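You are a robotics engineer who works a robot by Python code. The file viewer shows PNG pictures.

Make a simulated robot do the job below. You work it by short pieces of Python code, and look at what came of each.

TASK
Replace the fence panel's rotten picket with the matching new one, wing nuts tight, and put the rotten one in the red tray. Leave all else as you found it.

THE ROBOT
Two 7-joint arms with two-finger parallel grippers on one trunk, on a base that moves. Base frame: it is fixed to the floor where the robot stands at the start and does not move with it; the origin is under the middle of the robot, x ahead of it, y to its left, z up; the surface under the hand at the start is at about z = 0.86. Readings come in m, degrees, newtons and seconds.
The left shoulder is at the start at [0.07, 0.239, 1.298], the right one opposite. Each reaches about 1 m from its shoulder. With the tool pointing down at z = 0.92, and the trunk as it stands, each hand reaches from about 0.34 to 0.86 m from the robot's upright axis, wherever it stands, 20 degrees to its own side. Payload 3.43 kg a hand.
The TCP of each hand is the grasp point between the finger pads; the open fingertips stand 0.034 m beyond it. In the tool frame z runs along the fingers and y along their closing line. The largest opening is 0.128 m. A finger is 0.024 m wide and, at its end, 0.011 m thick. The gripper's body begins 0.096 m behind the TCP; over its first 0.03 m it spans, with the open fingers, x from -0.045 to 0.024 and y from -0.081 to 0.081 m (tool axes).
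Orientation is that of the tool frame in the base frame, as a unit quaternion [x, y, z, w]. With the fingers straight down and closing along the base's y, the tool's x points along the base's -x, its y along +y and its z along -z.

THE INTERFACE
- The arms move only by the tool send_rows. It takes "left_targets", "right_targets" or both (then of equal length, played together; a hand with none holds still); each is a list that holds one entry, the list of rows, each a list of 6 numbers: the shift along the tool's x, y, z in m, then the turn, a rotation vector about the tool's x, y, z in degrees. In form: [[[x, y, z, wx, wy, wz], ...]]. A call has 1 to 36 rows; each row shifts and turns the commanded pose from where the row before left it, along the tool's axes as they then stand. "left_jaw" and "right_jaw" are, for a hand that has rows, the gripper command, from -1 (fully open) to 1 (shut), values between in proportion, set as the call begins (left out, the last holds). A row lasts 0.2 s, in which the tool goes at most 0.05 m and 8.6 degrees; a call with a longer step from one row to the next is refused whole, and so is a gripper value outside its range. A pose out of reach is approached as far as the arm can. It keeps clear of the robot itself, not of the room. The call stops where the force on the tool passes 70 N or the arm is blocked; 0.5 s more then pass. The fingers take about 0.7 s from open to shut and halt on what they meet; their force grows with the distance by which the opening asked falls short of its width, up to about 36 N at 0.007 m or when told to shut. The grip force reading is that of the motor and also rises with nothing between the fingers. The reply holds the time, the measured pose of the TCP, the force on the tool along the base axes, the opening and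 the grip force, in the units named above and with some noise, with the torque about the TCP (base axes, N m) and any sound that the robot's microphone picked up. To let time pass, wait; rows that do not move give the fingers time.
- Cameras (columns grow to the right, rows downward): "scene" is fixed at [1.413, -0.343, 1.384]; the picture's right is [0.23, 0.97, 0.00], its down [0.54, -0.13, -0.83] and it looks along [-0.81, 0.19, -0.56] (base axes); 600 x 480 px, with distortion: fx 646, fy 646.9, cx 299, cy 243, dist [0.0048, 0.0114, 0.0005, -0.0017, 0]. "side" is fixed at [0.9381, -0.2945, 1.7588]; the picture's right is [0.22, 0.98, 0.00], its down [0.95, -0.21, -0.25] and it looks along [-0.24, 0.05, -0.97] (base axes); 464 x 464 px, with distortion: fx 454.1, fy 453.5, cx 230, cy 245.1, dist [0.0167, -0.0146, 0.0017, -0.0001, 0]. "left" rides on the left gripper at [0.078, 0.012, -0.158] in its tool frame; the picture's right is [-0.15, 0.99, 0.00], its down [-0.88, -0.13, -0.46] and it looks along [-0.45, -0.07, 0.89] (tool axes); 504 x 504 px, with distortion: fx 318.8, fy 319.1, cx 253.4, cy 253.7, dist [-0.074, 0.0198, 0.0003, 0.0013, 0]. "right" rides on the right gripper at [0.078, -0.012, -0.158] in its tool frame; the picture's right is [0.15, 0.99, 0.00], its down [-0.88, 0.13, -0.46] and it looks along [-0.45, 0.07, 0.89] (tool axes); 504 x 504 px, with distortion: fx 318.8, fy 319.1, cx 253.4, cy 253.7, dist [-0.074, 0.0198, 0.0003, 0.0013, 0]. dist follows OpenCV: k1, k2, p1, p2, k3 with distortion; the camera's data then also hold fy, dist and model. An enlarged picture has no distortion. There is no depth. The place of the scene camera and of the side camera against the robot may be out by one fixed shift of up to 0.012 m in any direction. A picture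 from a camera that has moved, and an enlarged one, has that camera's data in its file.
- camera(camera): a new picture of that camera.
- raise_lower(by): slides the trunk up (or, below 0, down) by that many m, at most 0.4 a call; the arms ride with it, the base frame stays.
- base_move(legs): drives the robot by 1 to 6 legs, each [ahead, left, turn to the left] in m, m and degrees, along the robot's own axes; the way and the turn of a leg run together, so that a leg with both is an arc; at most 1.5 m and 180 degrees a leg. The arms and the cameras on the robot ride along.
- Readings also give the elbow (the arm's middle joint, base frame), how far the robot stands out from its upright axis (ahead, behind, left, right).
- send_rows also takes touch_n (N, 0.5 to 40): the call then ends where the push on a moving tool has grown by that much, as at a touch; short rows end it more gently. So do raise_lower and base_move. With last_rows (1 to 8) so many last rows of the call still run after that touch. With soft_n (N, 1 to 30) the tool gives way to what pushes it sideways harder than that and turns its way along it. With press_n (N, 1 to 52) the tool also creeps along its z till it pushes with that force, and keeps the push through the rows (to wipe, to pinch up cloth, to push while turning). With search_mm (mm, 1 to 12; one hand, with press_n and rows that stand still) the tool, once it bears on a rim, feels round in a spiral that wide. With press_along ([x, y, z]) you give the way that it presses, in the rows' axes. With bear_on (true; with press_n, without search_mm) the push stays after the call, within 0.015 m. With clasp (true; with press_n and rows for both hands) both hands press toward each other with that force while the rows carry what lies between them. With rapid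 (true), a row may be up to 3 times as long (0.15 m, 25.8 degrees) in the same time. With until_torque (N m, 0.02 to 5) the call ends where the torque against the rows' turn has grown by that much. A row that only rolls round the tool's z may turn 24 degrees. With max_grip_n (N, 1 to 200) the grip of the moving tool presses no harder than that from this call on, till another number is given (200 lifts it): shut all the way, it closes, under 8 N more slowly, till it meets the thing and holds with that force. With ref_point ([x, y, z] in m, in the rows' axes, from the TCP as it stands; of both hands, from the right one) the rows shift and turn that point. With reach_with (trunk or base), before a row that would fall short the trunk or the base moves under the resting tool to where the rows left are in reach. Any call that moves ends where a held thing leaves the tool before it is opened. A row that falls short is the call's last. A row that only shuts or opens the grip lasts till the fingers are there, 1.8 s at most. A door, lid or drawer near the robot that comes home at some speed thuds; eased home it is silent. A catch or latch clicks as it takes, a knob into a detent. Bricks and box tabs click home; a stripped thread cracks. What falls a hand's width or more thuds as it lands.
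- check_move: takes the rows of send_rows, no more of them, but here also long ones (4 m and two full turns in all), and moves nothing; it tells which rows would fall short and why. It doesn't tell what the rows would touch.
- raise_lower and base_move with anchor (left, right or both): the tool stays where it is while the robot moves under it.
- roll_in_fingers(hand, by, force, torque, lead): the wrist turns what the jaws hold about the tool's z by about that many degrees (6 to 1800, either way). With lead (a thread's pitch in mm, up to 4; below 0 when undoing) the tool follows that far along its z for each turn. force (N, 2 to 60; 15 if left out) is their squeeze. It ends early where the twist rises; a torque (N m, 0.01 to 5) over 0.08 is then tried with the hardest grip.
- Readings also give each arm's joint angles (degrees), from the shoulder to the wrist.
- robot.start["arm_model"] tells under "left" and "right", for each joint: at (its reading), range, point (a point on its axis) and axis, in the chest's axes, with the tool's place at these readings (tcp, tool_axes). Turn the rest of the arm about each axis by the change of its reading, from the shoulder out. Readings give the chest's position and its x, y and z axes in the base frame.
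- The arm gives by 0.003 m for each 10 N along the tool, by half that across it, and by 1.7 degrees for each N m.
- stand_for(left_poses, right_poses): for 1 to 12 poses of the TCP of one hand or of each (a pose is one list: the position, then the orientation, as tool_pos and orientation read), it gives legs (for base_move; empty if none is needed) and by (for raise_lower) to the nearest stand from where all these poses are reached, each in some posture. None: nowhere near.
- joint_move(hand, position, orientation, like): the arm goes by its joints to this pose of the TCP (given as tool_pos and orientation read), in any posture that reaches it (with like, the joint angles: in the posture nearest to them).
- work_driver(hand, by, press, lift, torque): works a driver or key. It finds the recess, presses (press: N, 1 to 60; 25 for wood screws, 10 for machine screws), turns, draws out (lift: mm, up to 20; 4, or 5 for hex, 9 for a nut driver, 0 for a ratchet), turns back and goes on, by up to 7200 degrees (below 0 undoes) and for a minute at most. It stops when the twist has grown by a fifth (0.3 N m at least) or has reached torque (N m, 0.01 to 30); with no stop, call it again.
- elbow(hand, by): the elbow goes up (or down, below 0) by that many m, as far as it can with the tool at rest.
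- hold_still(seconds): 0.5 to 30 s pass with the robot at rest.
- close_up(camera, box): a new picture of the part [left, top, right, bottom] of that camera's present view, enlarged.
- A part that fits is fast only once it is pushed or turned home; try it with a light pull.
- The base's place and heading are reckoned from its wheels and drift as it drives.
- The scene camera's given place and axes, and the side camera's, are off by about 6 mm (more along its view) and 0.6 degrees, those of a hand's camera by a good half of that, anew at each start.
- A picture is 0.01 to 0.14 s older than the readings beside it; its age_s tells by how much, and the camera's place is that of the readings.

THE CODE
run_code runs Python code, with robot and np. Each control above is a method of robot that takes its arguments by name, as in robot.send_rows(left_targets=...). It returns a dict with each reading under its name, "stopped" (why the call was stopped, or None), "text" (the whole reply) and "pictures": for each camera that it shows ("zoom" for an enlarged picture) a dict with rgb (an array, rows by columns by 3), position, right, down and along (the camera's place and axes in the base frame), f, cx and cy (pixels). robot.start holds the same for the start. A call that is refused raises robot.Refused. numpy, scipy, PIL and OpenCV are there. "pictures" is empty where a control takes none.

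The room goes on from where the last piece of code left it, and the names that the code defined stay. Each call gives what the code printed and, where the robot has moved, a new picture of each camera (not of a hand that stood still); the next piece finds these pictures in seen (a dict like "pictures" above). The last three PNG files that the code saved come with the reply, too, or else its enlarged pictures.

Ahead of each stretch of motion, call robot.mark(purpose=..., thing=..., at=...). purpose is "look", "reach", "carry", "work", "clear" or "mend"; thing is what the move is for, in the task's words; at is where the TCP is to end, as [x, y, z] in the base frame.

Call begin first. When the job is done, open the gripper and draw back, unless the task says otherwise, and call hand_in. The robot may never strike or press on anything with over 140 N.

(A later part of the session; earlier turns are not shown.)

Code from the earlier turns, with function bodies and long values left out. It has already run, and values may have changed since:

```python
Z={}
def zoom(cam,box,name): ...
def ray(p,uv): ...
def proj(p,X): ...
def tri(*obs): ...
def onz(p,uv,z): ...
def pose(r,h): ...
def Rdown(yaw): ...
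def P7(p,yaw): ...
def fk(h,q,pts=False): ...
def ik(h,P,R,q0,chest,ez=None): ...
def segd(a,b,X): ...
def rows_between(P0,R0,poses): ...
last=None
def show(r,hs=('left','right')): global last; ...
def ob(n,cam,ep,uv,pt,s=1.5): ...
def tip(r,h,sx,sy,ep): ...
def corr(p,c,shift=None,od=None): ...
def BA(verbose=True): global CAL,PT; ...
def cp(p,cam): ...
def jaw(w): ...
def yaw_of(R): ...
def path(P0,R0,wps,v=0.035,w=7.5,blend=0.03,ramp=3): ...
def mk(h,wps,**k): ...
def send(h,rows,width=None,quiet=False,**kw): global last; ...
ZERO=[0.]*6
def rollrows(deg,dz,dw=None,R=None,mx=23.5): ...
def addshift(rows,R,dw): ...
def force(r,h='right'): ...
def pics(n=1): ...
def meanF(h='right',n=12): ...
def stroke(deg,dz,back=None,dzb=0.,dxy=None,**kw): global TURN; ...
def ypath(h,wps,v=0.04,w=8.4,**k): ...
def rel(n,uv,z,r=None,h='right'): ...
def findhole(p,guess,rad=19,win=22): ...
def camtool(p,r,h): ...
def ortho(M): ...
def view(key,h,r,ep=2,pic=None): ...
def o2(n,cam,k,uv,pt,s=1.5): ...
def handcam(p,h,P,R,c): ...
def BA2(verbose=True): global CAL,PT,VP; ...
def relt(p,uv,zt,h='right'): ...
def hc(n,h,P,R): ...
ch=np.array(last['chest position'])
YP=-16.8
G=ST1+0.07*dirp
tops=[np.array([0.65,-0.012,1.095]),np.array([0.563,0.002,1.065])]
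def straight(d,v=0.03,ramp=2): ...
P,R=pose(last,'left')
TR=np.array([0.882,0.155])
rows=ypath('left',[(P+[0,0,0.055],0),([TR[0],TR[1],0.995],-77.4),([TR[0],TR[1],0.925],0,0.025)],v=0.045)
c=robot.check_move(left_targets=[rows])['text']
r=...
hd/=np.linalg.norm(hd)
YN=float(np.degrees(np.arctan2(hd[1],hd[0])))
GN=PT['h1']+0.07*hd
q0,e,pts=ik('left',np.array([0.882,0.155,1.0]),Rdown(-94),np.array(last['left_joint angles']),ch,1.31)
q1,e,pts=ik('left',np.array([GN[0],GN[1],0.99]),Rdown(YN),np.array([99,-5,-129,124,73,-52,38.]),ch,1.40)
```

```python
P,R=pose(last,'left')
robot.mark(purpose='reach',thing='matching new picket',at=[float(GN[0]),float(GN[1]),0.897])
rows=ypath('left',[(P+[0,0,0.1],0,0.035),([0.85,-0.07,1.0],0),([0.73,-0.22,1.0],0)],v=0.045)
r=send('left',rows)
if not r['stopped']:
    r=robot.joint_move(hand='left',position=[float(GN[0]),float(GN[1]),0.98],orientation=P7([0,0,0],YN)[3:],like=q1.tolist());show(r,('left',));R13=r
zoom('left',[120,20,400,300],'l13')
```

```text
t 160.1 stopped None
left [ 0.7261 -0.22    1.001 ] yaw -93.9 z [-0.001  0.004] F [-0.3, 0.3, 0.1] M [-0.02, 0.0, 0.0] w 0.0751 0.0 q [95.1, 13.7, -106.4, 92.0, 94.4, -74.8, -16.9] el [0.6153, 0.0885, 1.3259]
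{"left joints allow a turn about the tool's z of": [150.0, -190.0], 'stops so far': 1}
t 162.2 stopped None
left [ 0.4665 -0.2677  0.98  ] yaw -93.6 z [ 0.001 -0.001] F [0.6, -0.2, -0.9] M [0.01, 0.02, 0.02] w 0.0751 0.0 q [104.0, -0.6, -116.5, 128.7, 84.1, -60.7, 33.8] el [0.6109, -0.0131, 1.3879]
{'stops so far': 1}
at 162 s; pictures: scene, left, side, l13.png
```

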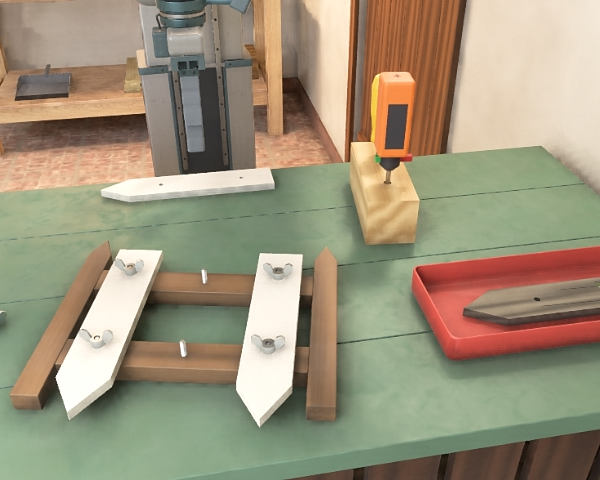

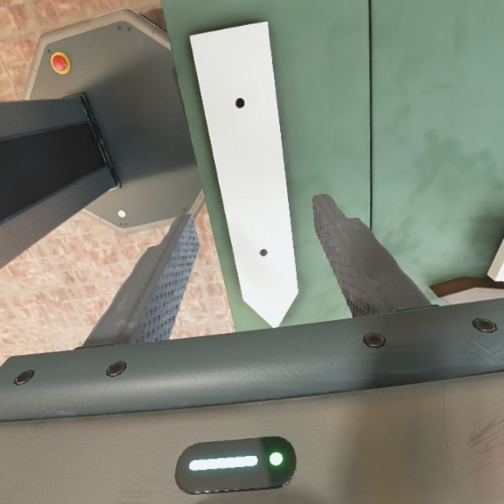

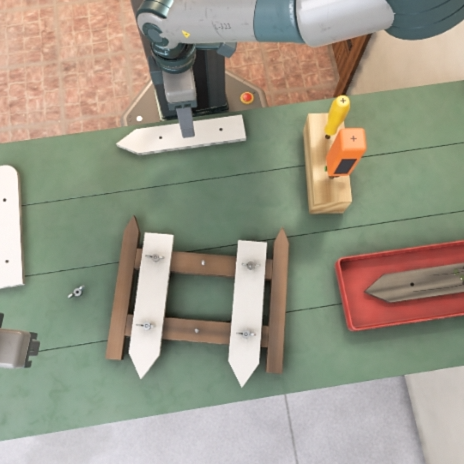

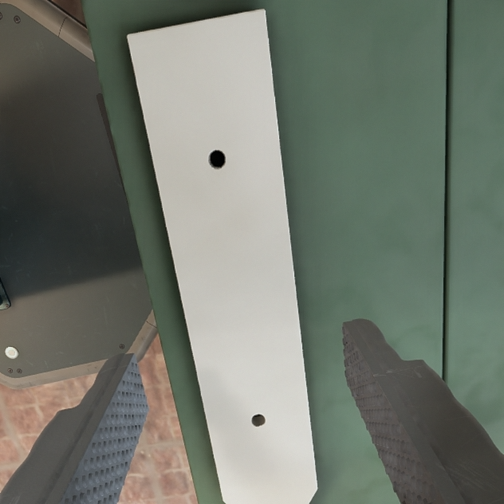

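```python
a=relt('l13',(217,159),0.108,'left');b=relt('l13',(258.5,420.5),0.108,'left');print(a,b,np.linalg.norm(a-b))
s1t=relt('l10a',(214,173),0.0165,'left');s2t=relt('l10b',(247,340),0.0165,'left');h2t=relt('l11b',(243.5,299),0.0248,'left')
print('studs in tool at grasp',s1t,s2t,'rotten hole2',h2t)
print(tri((cp('d12','side'),(199.5,77)),(cp('s12','scene'),(317,51))),tri((cp('d12','side'),(167.5,394.5)),(cp('s12','scene'),(217.5,382))))
```

```text
[ 69.0589  -0.1371 108.    ] [-61.1965   0.5586 108.    ] 130.25722857448324
studs in tool at grasp [71.5944 -0.0333 16.5   ] [-59.2099  -0.0304  16.5   ] rotten hole2 [-59.611   -0.1254  24.8   ]
(array([ 0.7534, -0.293 ,  0.9025]), [0.0, 0.0]) (array([ 0.877 , -0.3312,  0.9017]), [0.1, 0.1])
at 162 s; pictures: none, as the robot has not moved
```

```python
r=send('left',straight([-0.0021,0.0002,0.0838,0,0,-0.15],0.025))
zoom('left',[140,70,400,330],'l14')
if not r['stopped'] and abs(r['left_force'][2])<3:
    r=send('left',[ZERO,ZERO],width=0);R15=r
    zoom('left',[198,75,282,159],'l15a');zoom('left',[226,255,310,339],'l15b')
```

```text
t 164.0 stopped None
left [ 0.4663 -0.2698  0.8953] yaw -93.6 z [0. 0.] F [0.3, -0.8, 0.4] M [0.02, -0.02, 0.03] w 0.0751 0.1 q [94.6, -3.1, -124.4, 123.6, 72.9, -59.0, 36.4] el [0.617, -0.0303, 1.3153]
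{"left joints allow a turn about the tool's z of": [180.0, -160.0], 'stops so far': 1}
t 164.7 stopped None
left [ 0.4667 -0.2701  0.8953] yaw -93.4 z [-0.001 -0.001] F [0.2, 0.0, 0.2] M [-0.04, 0.04, 0.0] w 0.0551 36.3 q [94.6, -3.1, -124.3, 123.4, 73.1, -59.0, 36.5] el [0.6183, -0.031, 1.3134]
{'left_mean force': [-0.19, 0.29, 0.18], 'right_mean force': [0.02, 0.19, -0.34], "left joints allow a turn about the tool's z of": [180.0, -160.0], 'stops so far': 1}
at 165 s; pictures: scene, left, side, l14.png, l15a.png, l15b.png
```

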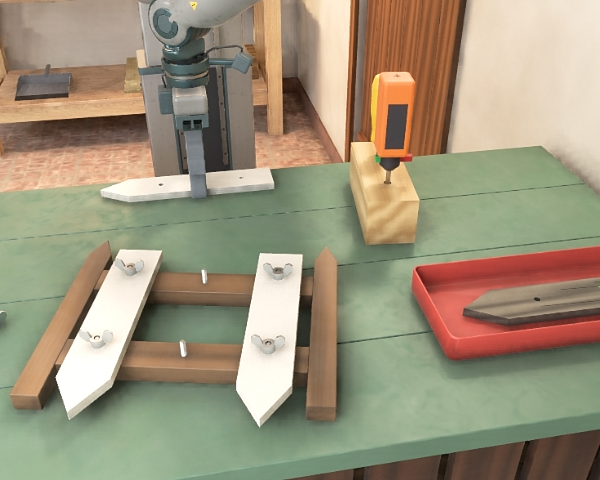

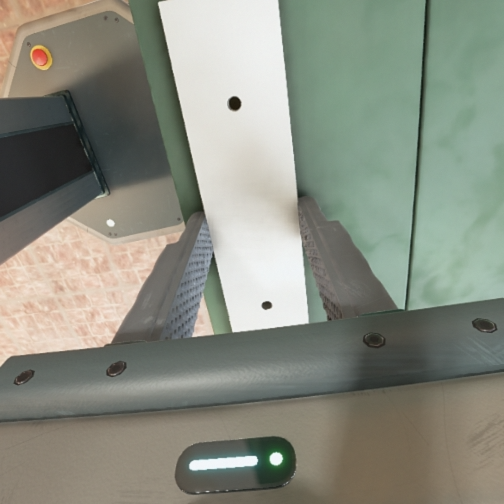

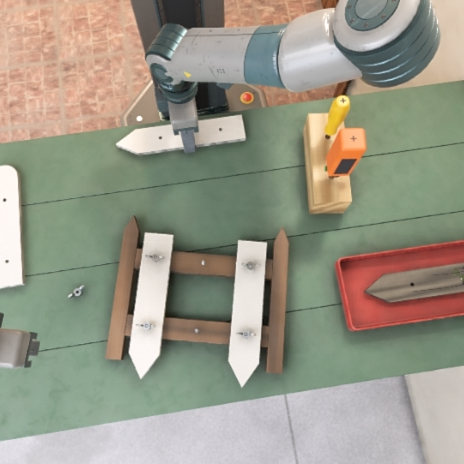

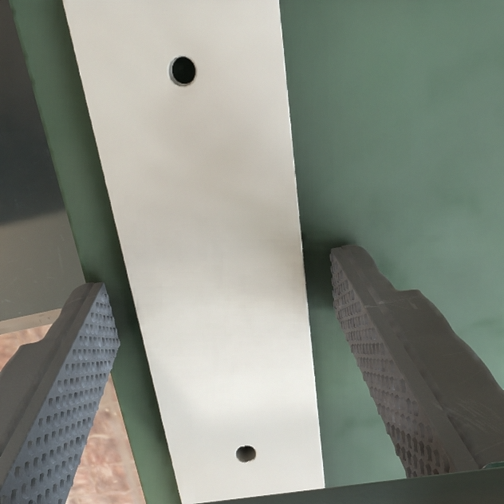

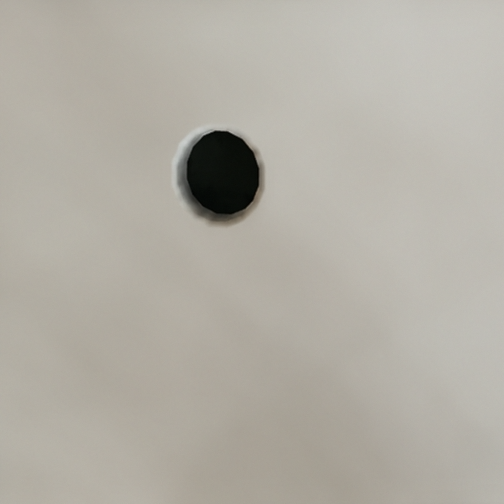

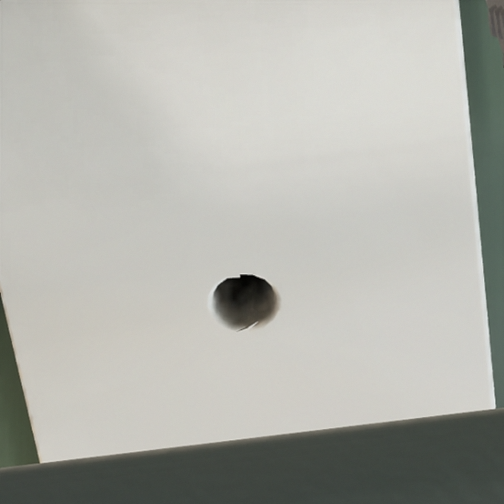

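```python
robot.mark(purpose='carry',thing='matching new picket',at=[0.821,-0.3138,0.918])
P,R=pose(last,'left')
rows=ypath('left',[(P+[0,0,0.07],0,0.03),([G[0]-0.01,G[1],0.995],YP-(-93.65)),([G[0],G[1],0.945],0,0.02)],v=0.045)
c=robot.check_move(left_targets=[rows])['text'];print(len(rows),c)
if c.startswith('every'):
    r=send('left',rows);R16=r
    zoom('left',[198,75,282,159],'l16a');zoom('left',[226,255,310,339],'l16b');zoom('scene',[110,220,290,410],'s16')
```

```text
16 every row is in reach
t 168.5 stopped None
left [ 0.8199 -0.3136  0.9449] yaw -16.7 z [ 0.002 -0.   ] F [-0.6, -0.6, -0.7] M [-0.01, 0.02, -0.02] w 0.0551 35.7 q [91.4, -7.0, -116.7, 53.6, 107.5, -69.2, 40.4] el [0.6144, -0.064, 1.296]
{"left joints allow a turn about the tool's z of": [210.0, -140.0], 'stops so far': 1}
at 169 s; pictures: scene, left, side, l16a.png, l16b.png, s16.png
```

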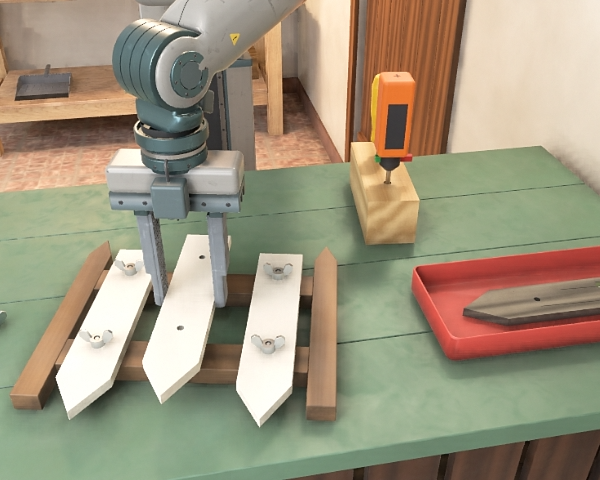

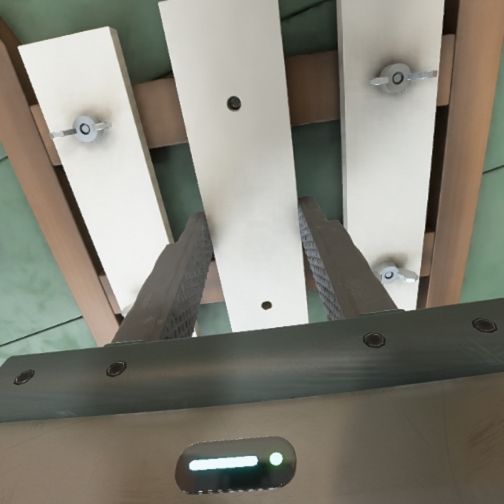

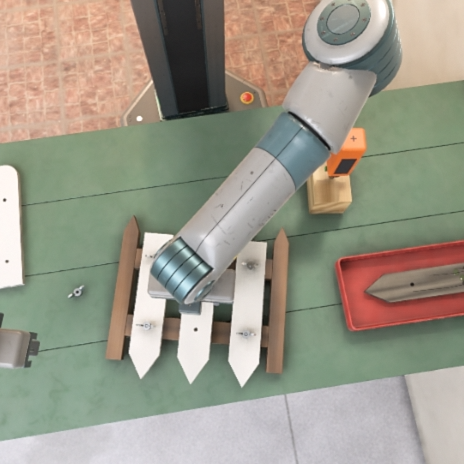

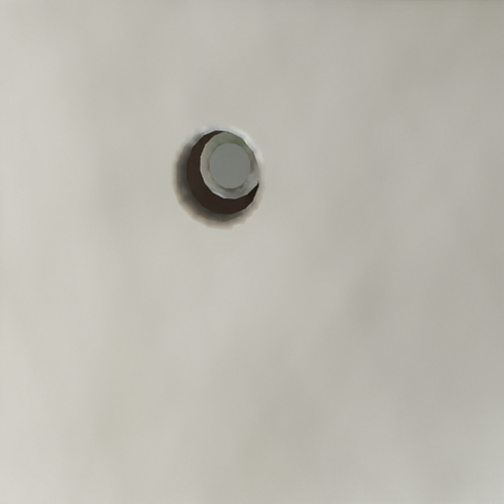

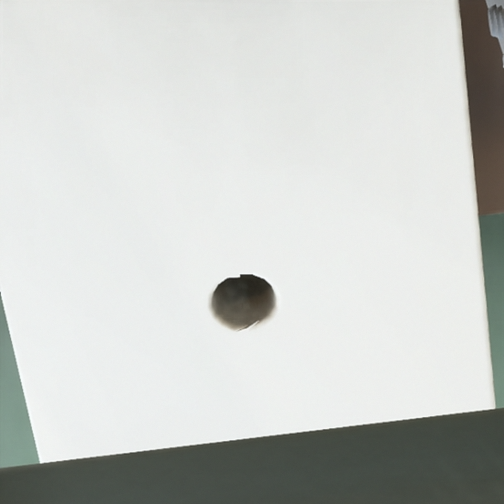

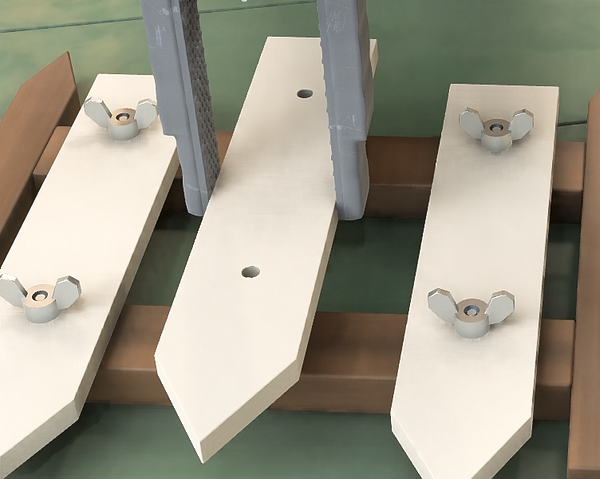

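```python
s_=relt('l16a',(229.5,166),0.043,'left');h_=relt('l16a',(223,172.5),0.036,'left');print(s_,h_,relt('l16a',(218.5,176),0.024,'left'))
d=(s_-h_)/1000
rows=[[float(d[0]*.6),float(d[1]*.8),0.002,0,0,0]]+[[0,0,0.002,0,0,0]]*4+[[0,0,0.0035,0,0,0]]*4+[[0,0,0.0015,0,0,0]]*5
r=send('left',rows,touch_n=4)
zoom('left',[198,75,282,159],'l17a');zoom('left',[226,255,310,339],'l17b');zoom('scene',[110,220,290,410],'s17')
```

```text
[71.4132  0.1102 43.    ] [71.0918 -0.2659 36.    ] [71.1354 -0.097  24.    ]
t 172.1 stopped stopped in row 14 (left hand): the force on the tool changed by as much as was asked; the commanded pose now lies on the row's line, as far along as the tool got
left [ 0.8209 -0.3129  0.918 ] yaw -16.7 z [0. 0.] F [-0.6, -0.2, 1.4] M [-0.01, -0.02, -0.01] w 0.0551 36.2 q [88.6, -7.5, -116.8, 51.5, 105.9, -68.3, 39.6] el [0.613, -0.0666, 1.269]
{"left joints allow a turn about the tool's z of": [210.0, -140.0], 'stops so far': 1, 'stopped in row 14 (left hand)': "the force on the tool changed by as much as was asked; the commanded pose now lies on the row's line, as far along as the tool got"}
at 172 s; pictures: scene, left, side, l17a.png, l17b.png, s17.png
```

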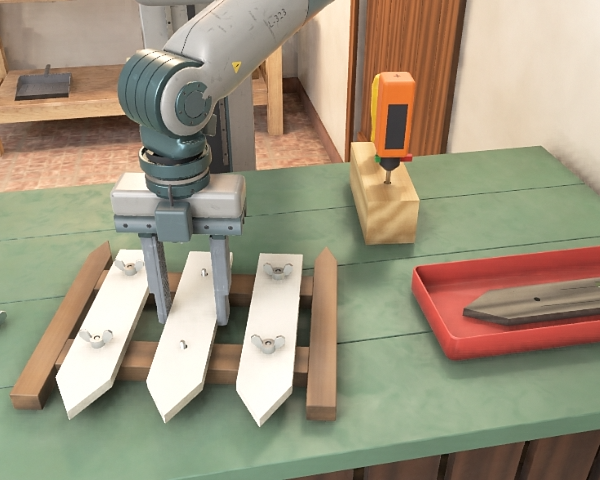

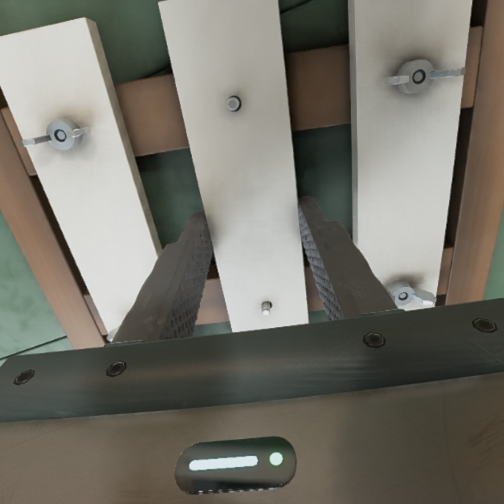

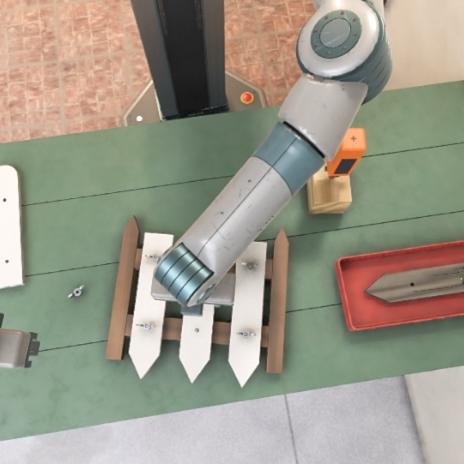

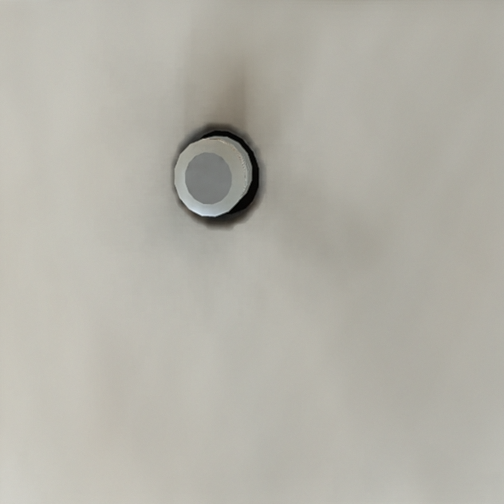

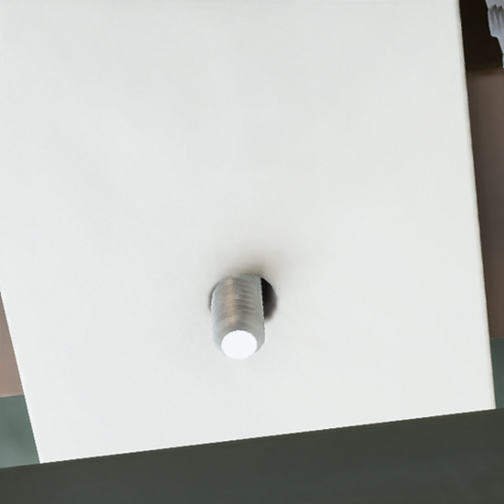

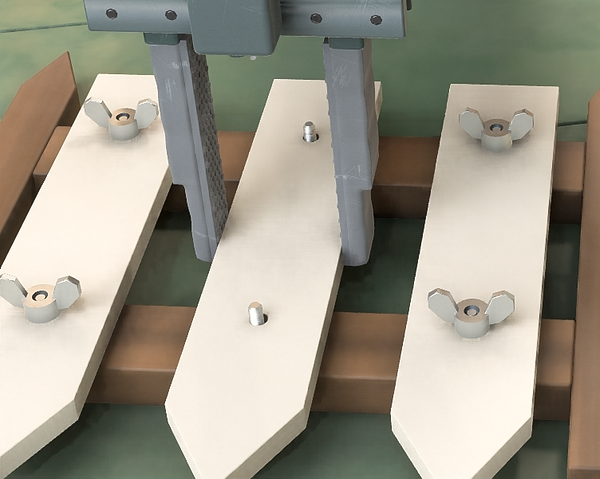

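```python
robot.mark(purpose='clear',thing='matching new picket',at=[0.85,0.0,1.03])
r=send('left',[ZERO],width=0.075,quiet=True)
P,R=pose(last,'left')
lr=ypath('left',[(P+[0,0,0.09],0,0.03),([0.85,0.0,1.03],0)],v=0.045)
rr=ypath('right',[([0.877,-0.338,1.005],15),([0.877,-0.3311,0.955],0,0.02)],v=0.04)
rr=[ZERO]*5+rr;n=max(len(lr),len(rr));lr+=[ZERO]*(n-len(lr));rr+=[ZERO]*(n-len(rr))
c=robot.check_move(left_targets=[lr],right_targets=[rr])['text'];print(n,c)
if c.startswith('every'):
    robot.mark(purpose='carry',thing='far wing nut',at=[0.877,-0.3311,0.936])
    r=robot.send_rows(left_targets=[lr],right_targets=[rr]);show(r);R18=r
    pics(2)
```

```text
16 every row is in reach
t 177.3 stopped None
left [ 0.8506 -0.0005  1.0303] yaw -16.7 z [0. 0.] F [-1.0, -0.5, -0.4] M [0.03, -0.02, 0.01] w 0.0753 0.1 q [101.7, 27.5, -116.9, 74.5, 106.2, -72.4, 25.2] el [0.5805, 0.1914, 1.3623]
right [ 0.8775 -0.331   0.9546] yaw 176.9 z [-0.002  0.   ] F [-0.7, 0.2, 0.1] M [-0.05, 0.01, -0.02] w 0.0139 36.2 q [84.7, 15.2, -97.4, 59.4, 90.0, -79.6, -132.4] el [0.612, -0.5391, 1.252]
{"left joints allow a turn about the tool's z of": [190.0, -150.0], "right joints allow a turn about the tool's z of": [300.0, -30.0], 'stops so far': 1}
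at 177 s; pictures: scene, right, left, side, rz.png, sz.png
```

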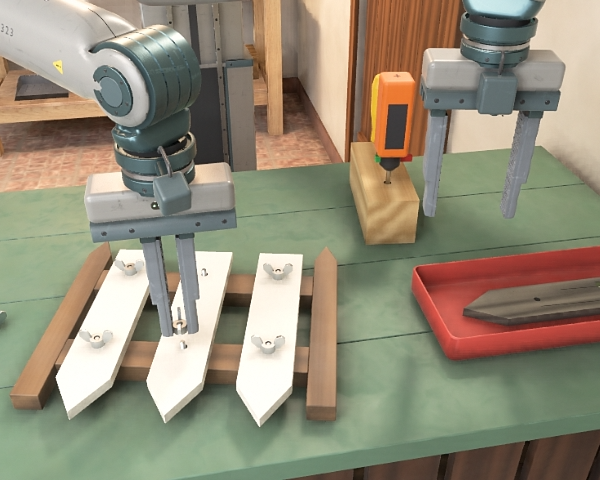

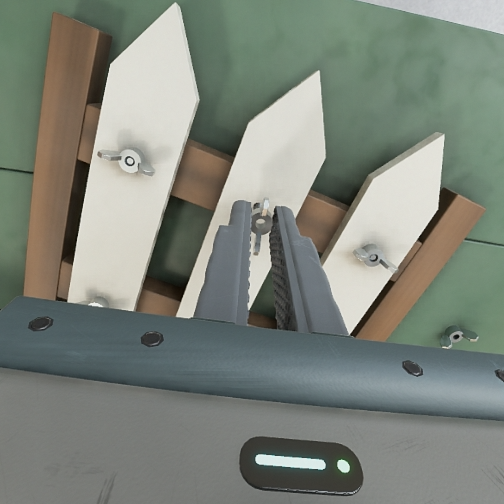

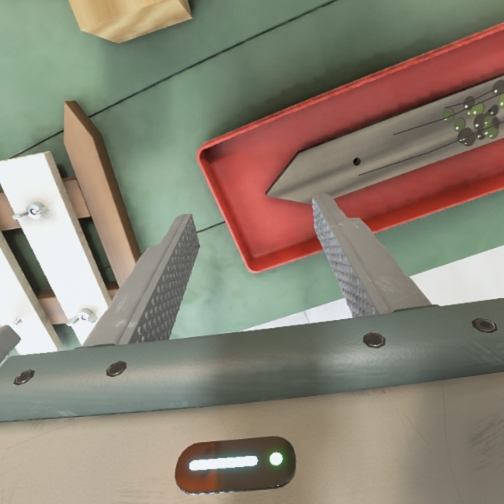

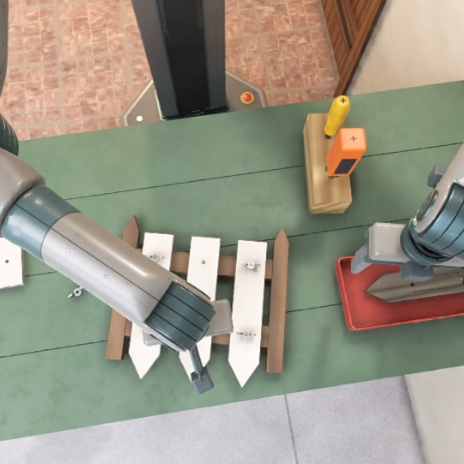

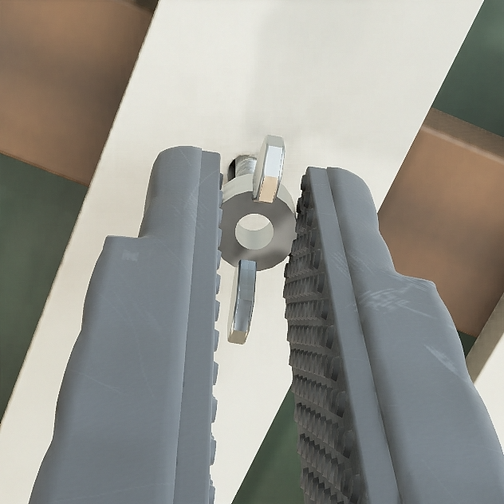

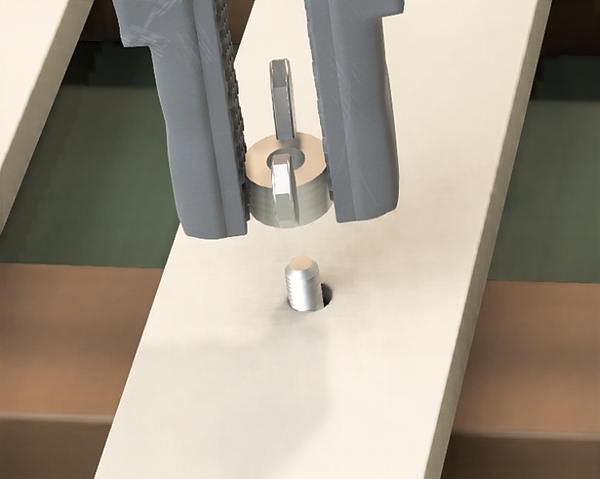

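```python
Z['r18']=Z['rz'];Z['s18']=Z['sz']
Pc=np.array([0.877,-0.3311,0.955]);Rc=Rdown(176.9)
rcam=hc('r18','right',Pc,Rc);sc=cp('s18','scene')
print('nut top',tri((rcam,(254,231.5)),(sc,(285.5,159))))
print('stud',onz(sc,(301.5,263),0.9017),'pred stud in hand cam',proj(rcam,[0.877,-0.3312,0.9017]),proj(rcam,[0.877,-0.3312,0.8935]))
print('pred hole',proj(rcam,onz(sc,(311,296),0.8935)),onz(sc,(311,296),0.8935))
for n in('A2','B2'):print(n,proj(hc(seen['right'],'right',Pc,Rc),PT[n]))
zoom('right',[218,175,302,259],'r18b');zoom('right',[90,120,174,204],'r18c');zoom('right',[332,214,416,298],'r18d')
print([proj(hc(k,'right',Pc,Rc),X) for k,X in (('r18b',[0.877,-0.3312,0.8935]),('r18b',onz(sc,(311,296),0.8935)),('r18c',PT['B2']),('r18d',PT['A2']))])
```

```text
nut top (array([ 0.8774, -0.3313,  0.9264]), [0.1, 0.1])
stud [ 0.8769 -0.331   0.9017] pred stud in hand cam [252.2784 186.3677] [251.8211 172.6341]
pred hole [246.7203 173.5916] [ 0.8767 -0.3302  0.8935]
A2 [373.405 257.308]
B2 [130.5567 161.5931]
[array([251.7627, 196.1292]), array([243.2264, 197.7316]), array([247.9631, 253.5429]), array([245.3546, 259.3803])]
at 177 s; pictures: r18b.png, r18c.png, r18d.png
```

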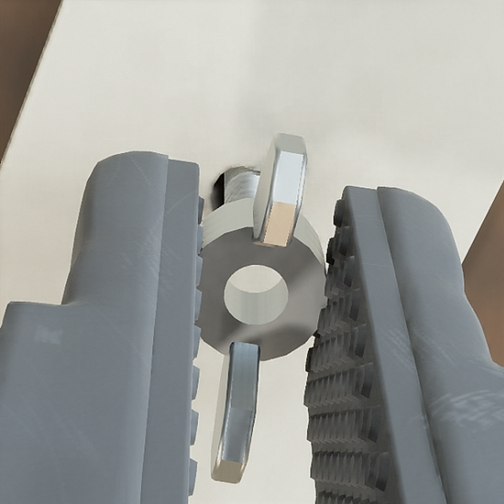

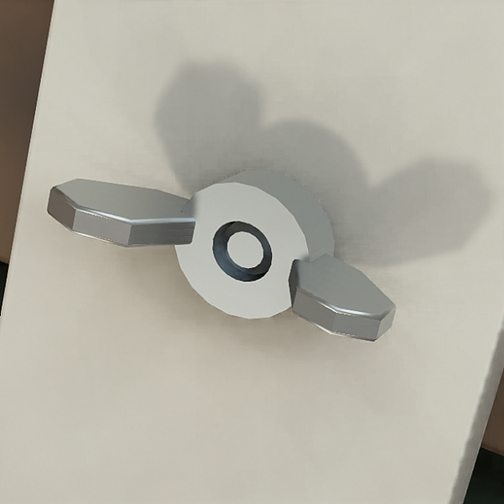

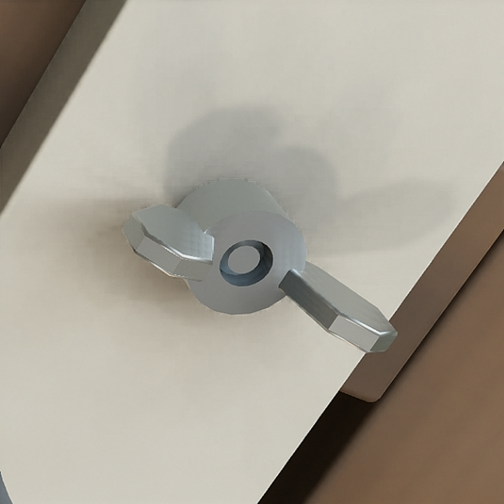

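```python
d=Rc.T@np.array([-0.0003,0.0005,-0.004])
rows=[list(map(float,d))+[0,0,0]]+[[0,0,0.0045,0,0,0]]*2+[[0,0,0.0012,0,0,0]]*8
r=send('right',rows,touch_n=3);pics(2)
```

```text
t 179.5 stopped stopped in row 9 (right hand): the force on the tool changed by as much as was asked; the commanded pose now lies on the row's line, as far along as the tool got
right [ 0.8784 -0.3297  0.9386] yaw 176.9 z [-0.004  0.   ] F [-0.7, 0.6, 1.3] M [-0.01, -0.01, 0.0] w 0.0139 35.9 q [83.3, 14.7, -97.4, 58.2, 89.2, -78.8, -132.9] el [0.6121, -0.5371, 1.2456]
{"right joints allow a turn about the tool's z of": [300.0, -30.0], 'stops so far': 1, 'stopped in row 9 (right hand)': "the force on the tool changed by as much as was asked; the commanded pose now lies on the row's line, as far along as the tool got"}
at 180 s; pictures: scene, right, side, rz.png, sz.png
```

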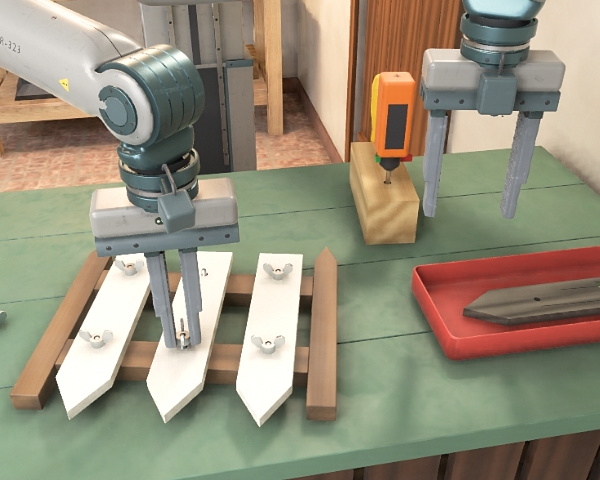

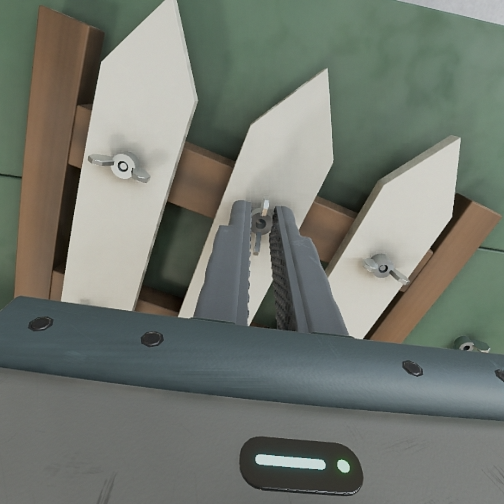

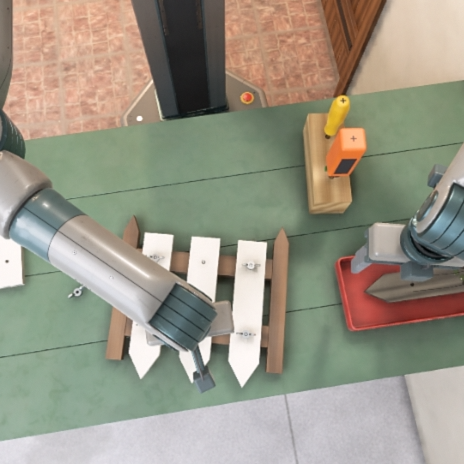

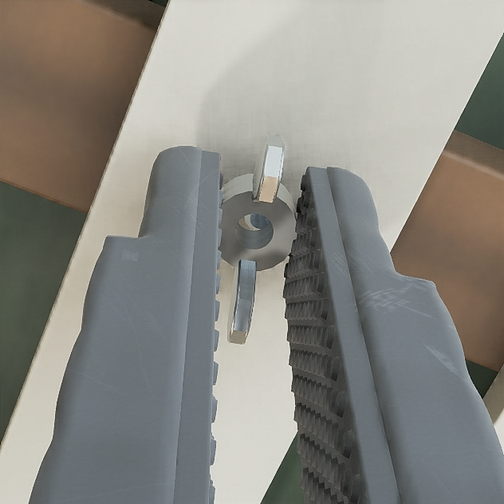

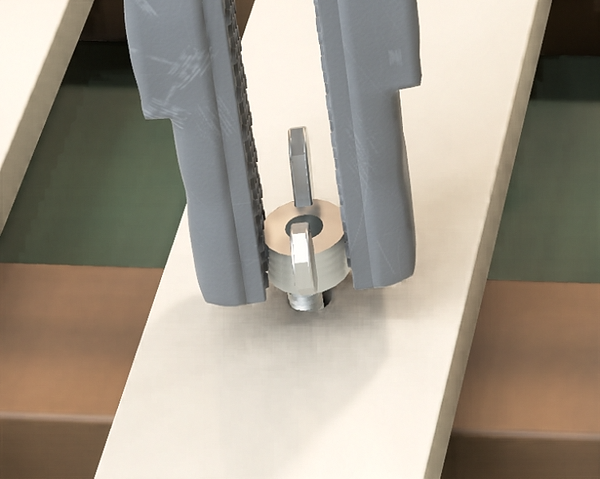

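```python
sc=cp('sz','scene')
n_=relt('rz',(254.5,231.5),0.0286);s_=relt('rz',(247,218),0.0368);print(n_,s_)
for z in (0.909,0.910,0.911):print(onz(sc,(304,227),z))
zoom('right',[240,203,282,245],'r19')
```

```text
[ 0.4529  0.1418 28.6   ] [-0.3692 -0.9991 36.8   ]
[ 0.8758 -0.3298  0.909 ]
[ 0.877  -0.3298  0.91  ]
[ 0.8781 -0.3298  0.911 ]
at 180 s; pictures: r19.png
```

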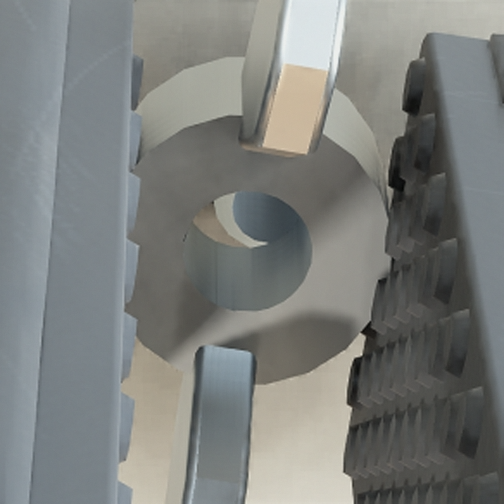

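```python
print(relt('r19',(272,208),0.0368)-relt('r19',(249,251),0.0286))
r=send('right',[[-0.0008,0.00125,0.0003,0,0,0],[0,0,0.001,0,0,0],[0,0,0.001,0,0,0],ZERO,ZERO]);pics(2);zoom('right',[240,203,282,245],'r19')
```

```text
[-0.5643  1.4572  8.2   ]
t 180.6 stopped None
right [ 0.8761 -0.3321  0.9345] yaw 176.9 z [-0.002  0.   ] F [0.1, -0.4, -0.2] M [-0.02, -0.03, 0.02] w 0.0139 35.8 q [83.1, 14.9, -97.4, 58.6, 89.0, -78.6, -132.7] el [0.6114, -0.5362, 1.2427]
{'left_mean force': [0.15, 0.08, -0.12], 'right_mean force': [-0.12, 0.18, -0.32], "right joints allow a turn about the tool's z of": [300.0, -30.0], 'stops so far': 1}
at 181 s; pictures: scene, side, rz.png, sz.png, r19.png
```

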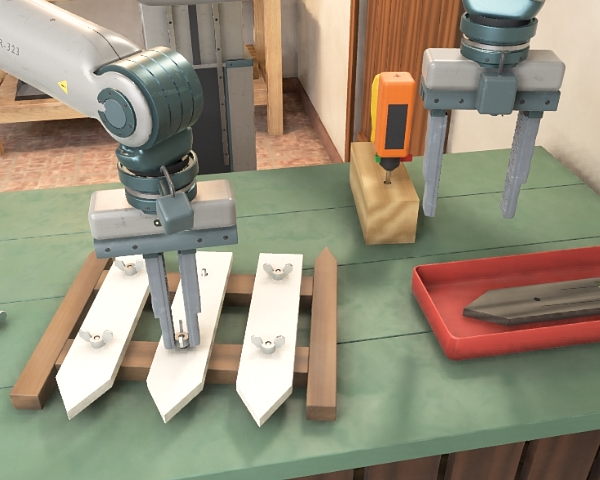

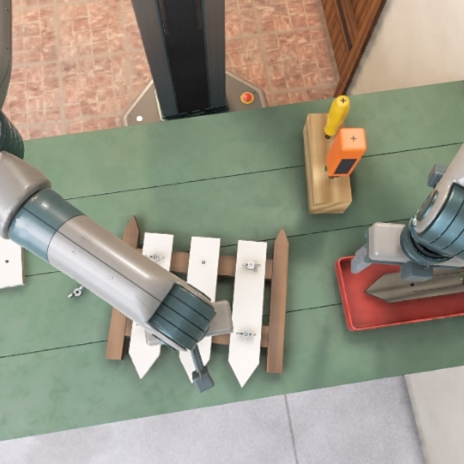

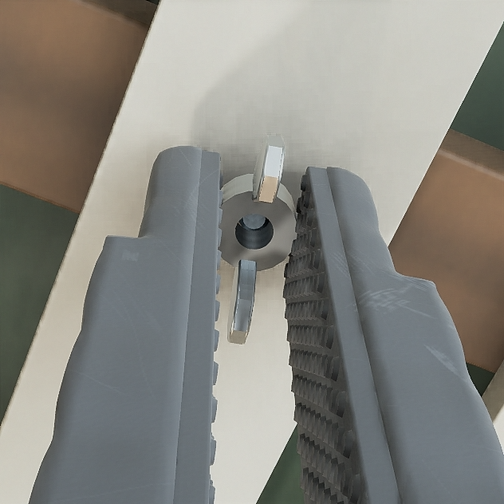

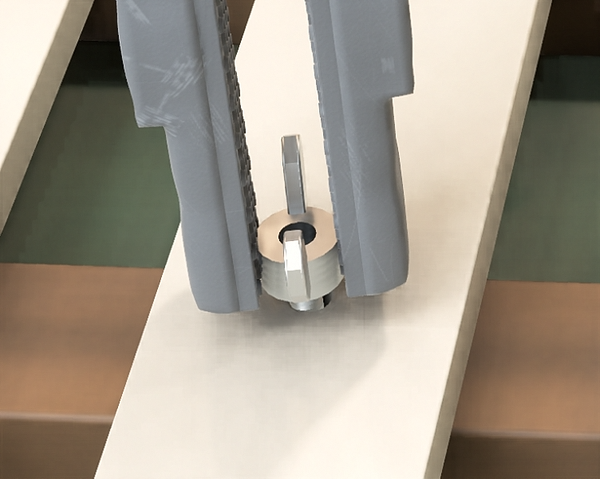

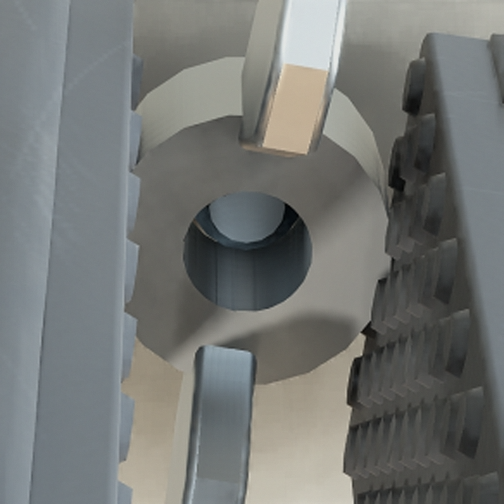

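```python
robot.mark(purpose='work',thing='far wing nut',at=[0.877,-0.3311,0.931])
r=send('right',[[0,0,0.0016,0,0,0]]+rollrows(270,0.0009)+[ZERO,ZERO],until_torque=0.25)
zoom('scene',[132,297,232,377],'s20')
if not r['stopped']:
    r=send('right',[[0,0,-0.0022,0,0,0],ZERO,ZERO,ZERO])
pics(2)
```

```text
t 184.1 stopped None
right [ 0.8768 -0.3318  0.9336] yaw -93.2 z [-0.001 -0.001] F [1.1, -1.4, 4.4] M [0.01, 0.05, 0.02] w 0.0139 35.5 q [82.3, 14.8, -95.7, 58.3, 87.3, -79.7, 137.4] el [0.6107, -0.5385, 1.2381]
{'left_mean force': [-0.01, -0.31, 0.3], 'right_mean force': [1.63, -1.74, 4.4], "right joints allow a turn about the tool's z of": [30.0, -300.0], 'stops so far': 1}
t 184.9 stopped None
right [ 0.8767 -0.3318  0.9336] yaw -93.2 z [-0.002 -0.007] F [2.3, -2.1, -0.5] M [0.01, -0.1, -0.03] w 0.0139 35.5 q [82.3, 15.0, -95.7, 58.8, 87.1, -79.7, 137.8] el [0.6123, -0.5416, 1.2366]
{'left_mean force': [0.29, -0.1, 0.11], 'right_mean force': [1.81, -1.48, 0.08], "right joints allow a turn about the tool's z of": [30.0, -300.0], 'stops so far': 1}
at 185 s; pictures: scene, right, side, s20.png, rz.png, sz.png
```

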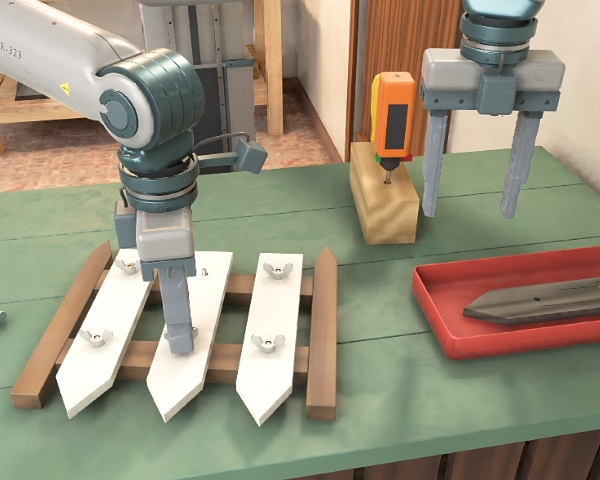

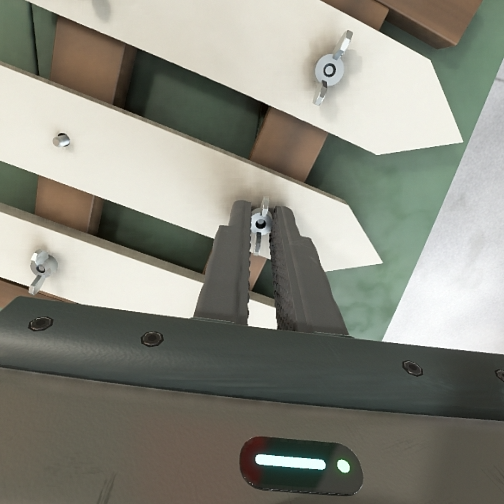

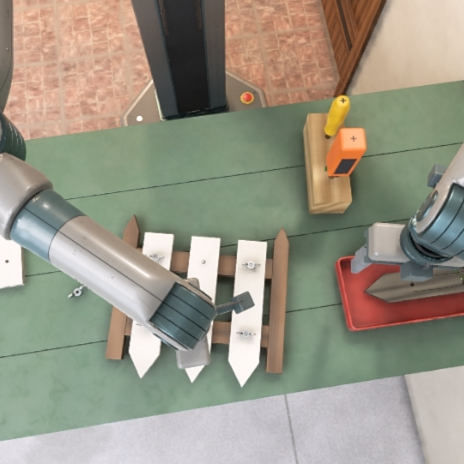

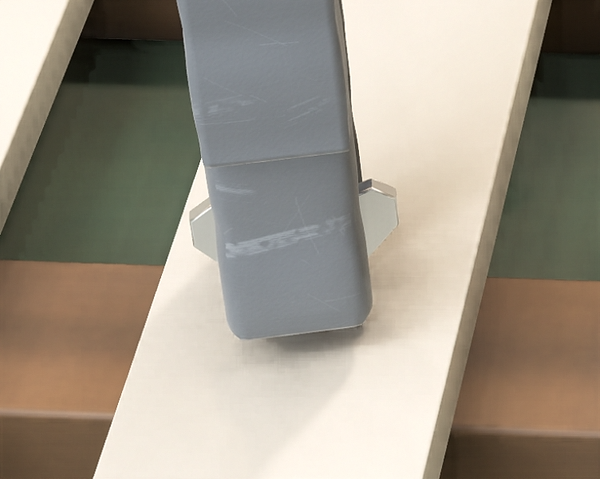

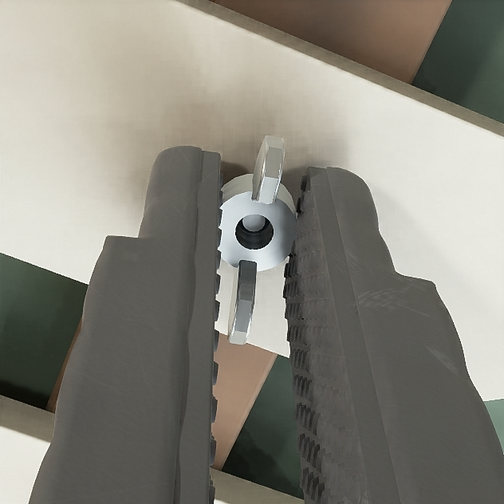

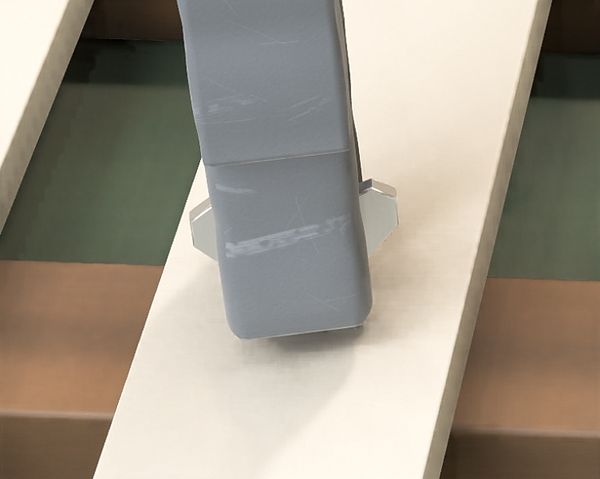

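```python
r=send('right',[[0,0,-0.0012,0,0,0],ZERO,ZERO,ZERO])
```

```text
t 185.8 stopped None
right [ 0.8761 -0.3314  0.9344] yaw -93.1 z [-0.002 -0.007] F [1.1, -0.5, -3.7] M [-0.04, -0.07, -0.04] w 0.0139 35.4 q [82.4, 15.0, -95.7, 59.0, 87.1, -79.7, 137.7] el [0.6123, -0.5416, 1.2366]
{'left_mean force': [-0.02, 0.34, -0.01], 'right_mean force': [1.31, -1.12, -3.25], "right joints allow a turn about the tool's z of": [30.0, -300.0], 'stops so far': 1}
at 186 s; pictures: scene, side
```

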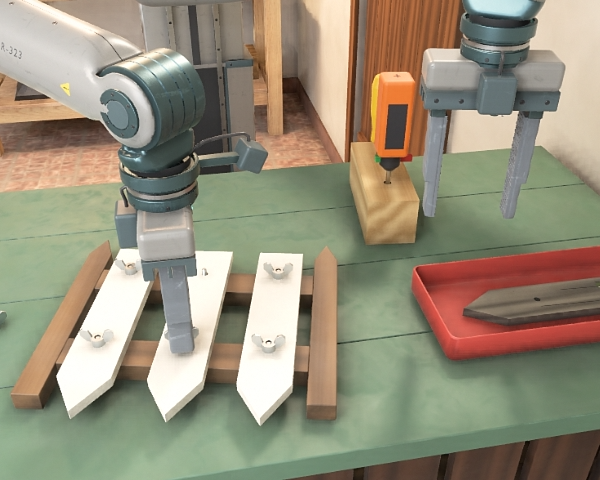

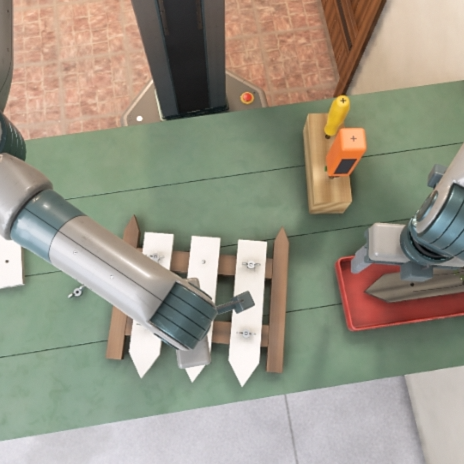

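```python
TURN=1530
def tighten_strokes(n,first_dzb,z0=0.9308):
    for i in range(n):
        zt=z0+TURN/360*0.001
        dzb=first_dzb if i==0 and first_dzb is not None else float(np.clip(0.4*(zt-last['right_tool_pos'][2])+0.0002,-0.001,0.001))
        r=stroke(270,-0.001,dzb=dzb,until_torque=0.2)
        w=r['right_grip_width']
        if r['stopped'] or not (abs(w-0.035)<0.001 or abs(w-0.0138)<0.001) or np.abs(force(r)).max()>8: break
    return r
r=tighten_strokes(5,-0.0012)
pics(2)
```

```text
turn 1260 t 190.3/194.1 open [0.8766, -0.3311, 0.9349] end [0.8763, -0.3294, 0.9342] F [-1.19  0.97  0.37] M [0.0, -0.06, 0.05] w 0.0349 j7 -132.7 137.2 el 1.2347 {}
turn 990 t 197.8/201.4 open [0.8765, -0.3327, 0.9336] end [0.8756, -0.3301, 0.9332] F [-0.71  0.02  1.73] M [0.0, -0.02, 0.03] w 0.0141 j7 -132.5 136.8 el 1.2354 {}
turn 720 t 205.2/208.9 open [0.8759, -0.3301, 0.9329] end [0.8762, -0.3308, 0.9303] F [-0.63  0.62  2.05] M [0.0, -0.03, 0.03] w 0.0349 j7 -132.5 137.3 el 1.2334 {}
turn 450 t 212.6/216.5 open [0.8759, -0.3309, 0.9328] end [0.8765, -0.3309, 0.9316] F [-0.21  1.29  0.3 ] M [-0.01, -0.04, 0.03] w 0.0136 j7 -132.6 137.3 el 1.2362 {}
turn 180 t 220.2/224.0 open [0.8778, -0.3305, 0.9312] end [0.8763, -0.3304, 0.9309] F [0.81 0.55 0.06] M [0.04, -0.04, 0.05] w 0.0347 j7 -132.6 137.5 el 1.232 {}
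at 224 s; pictures: scene, right, side, rz.png, sz.png
```

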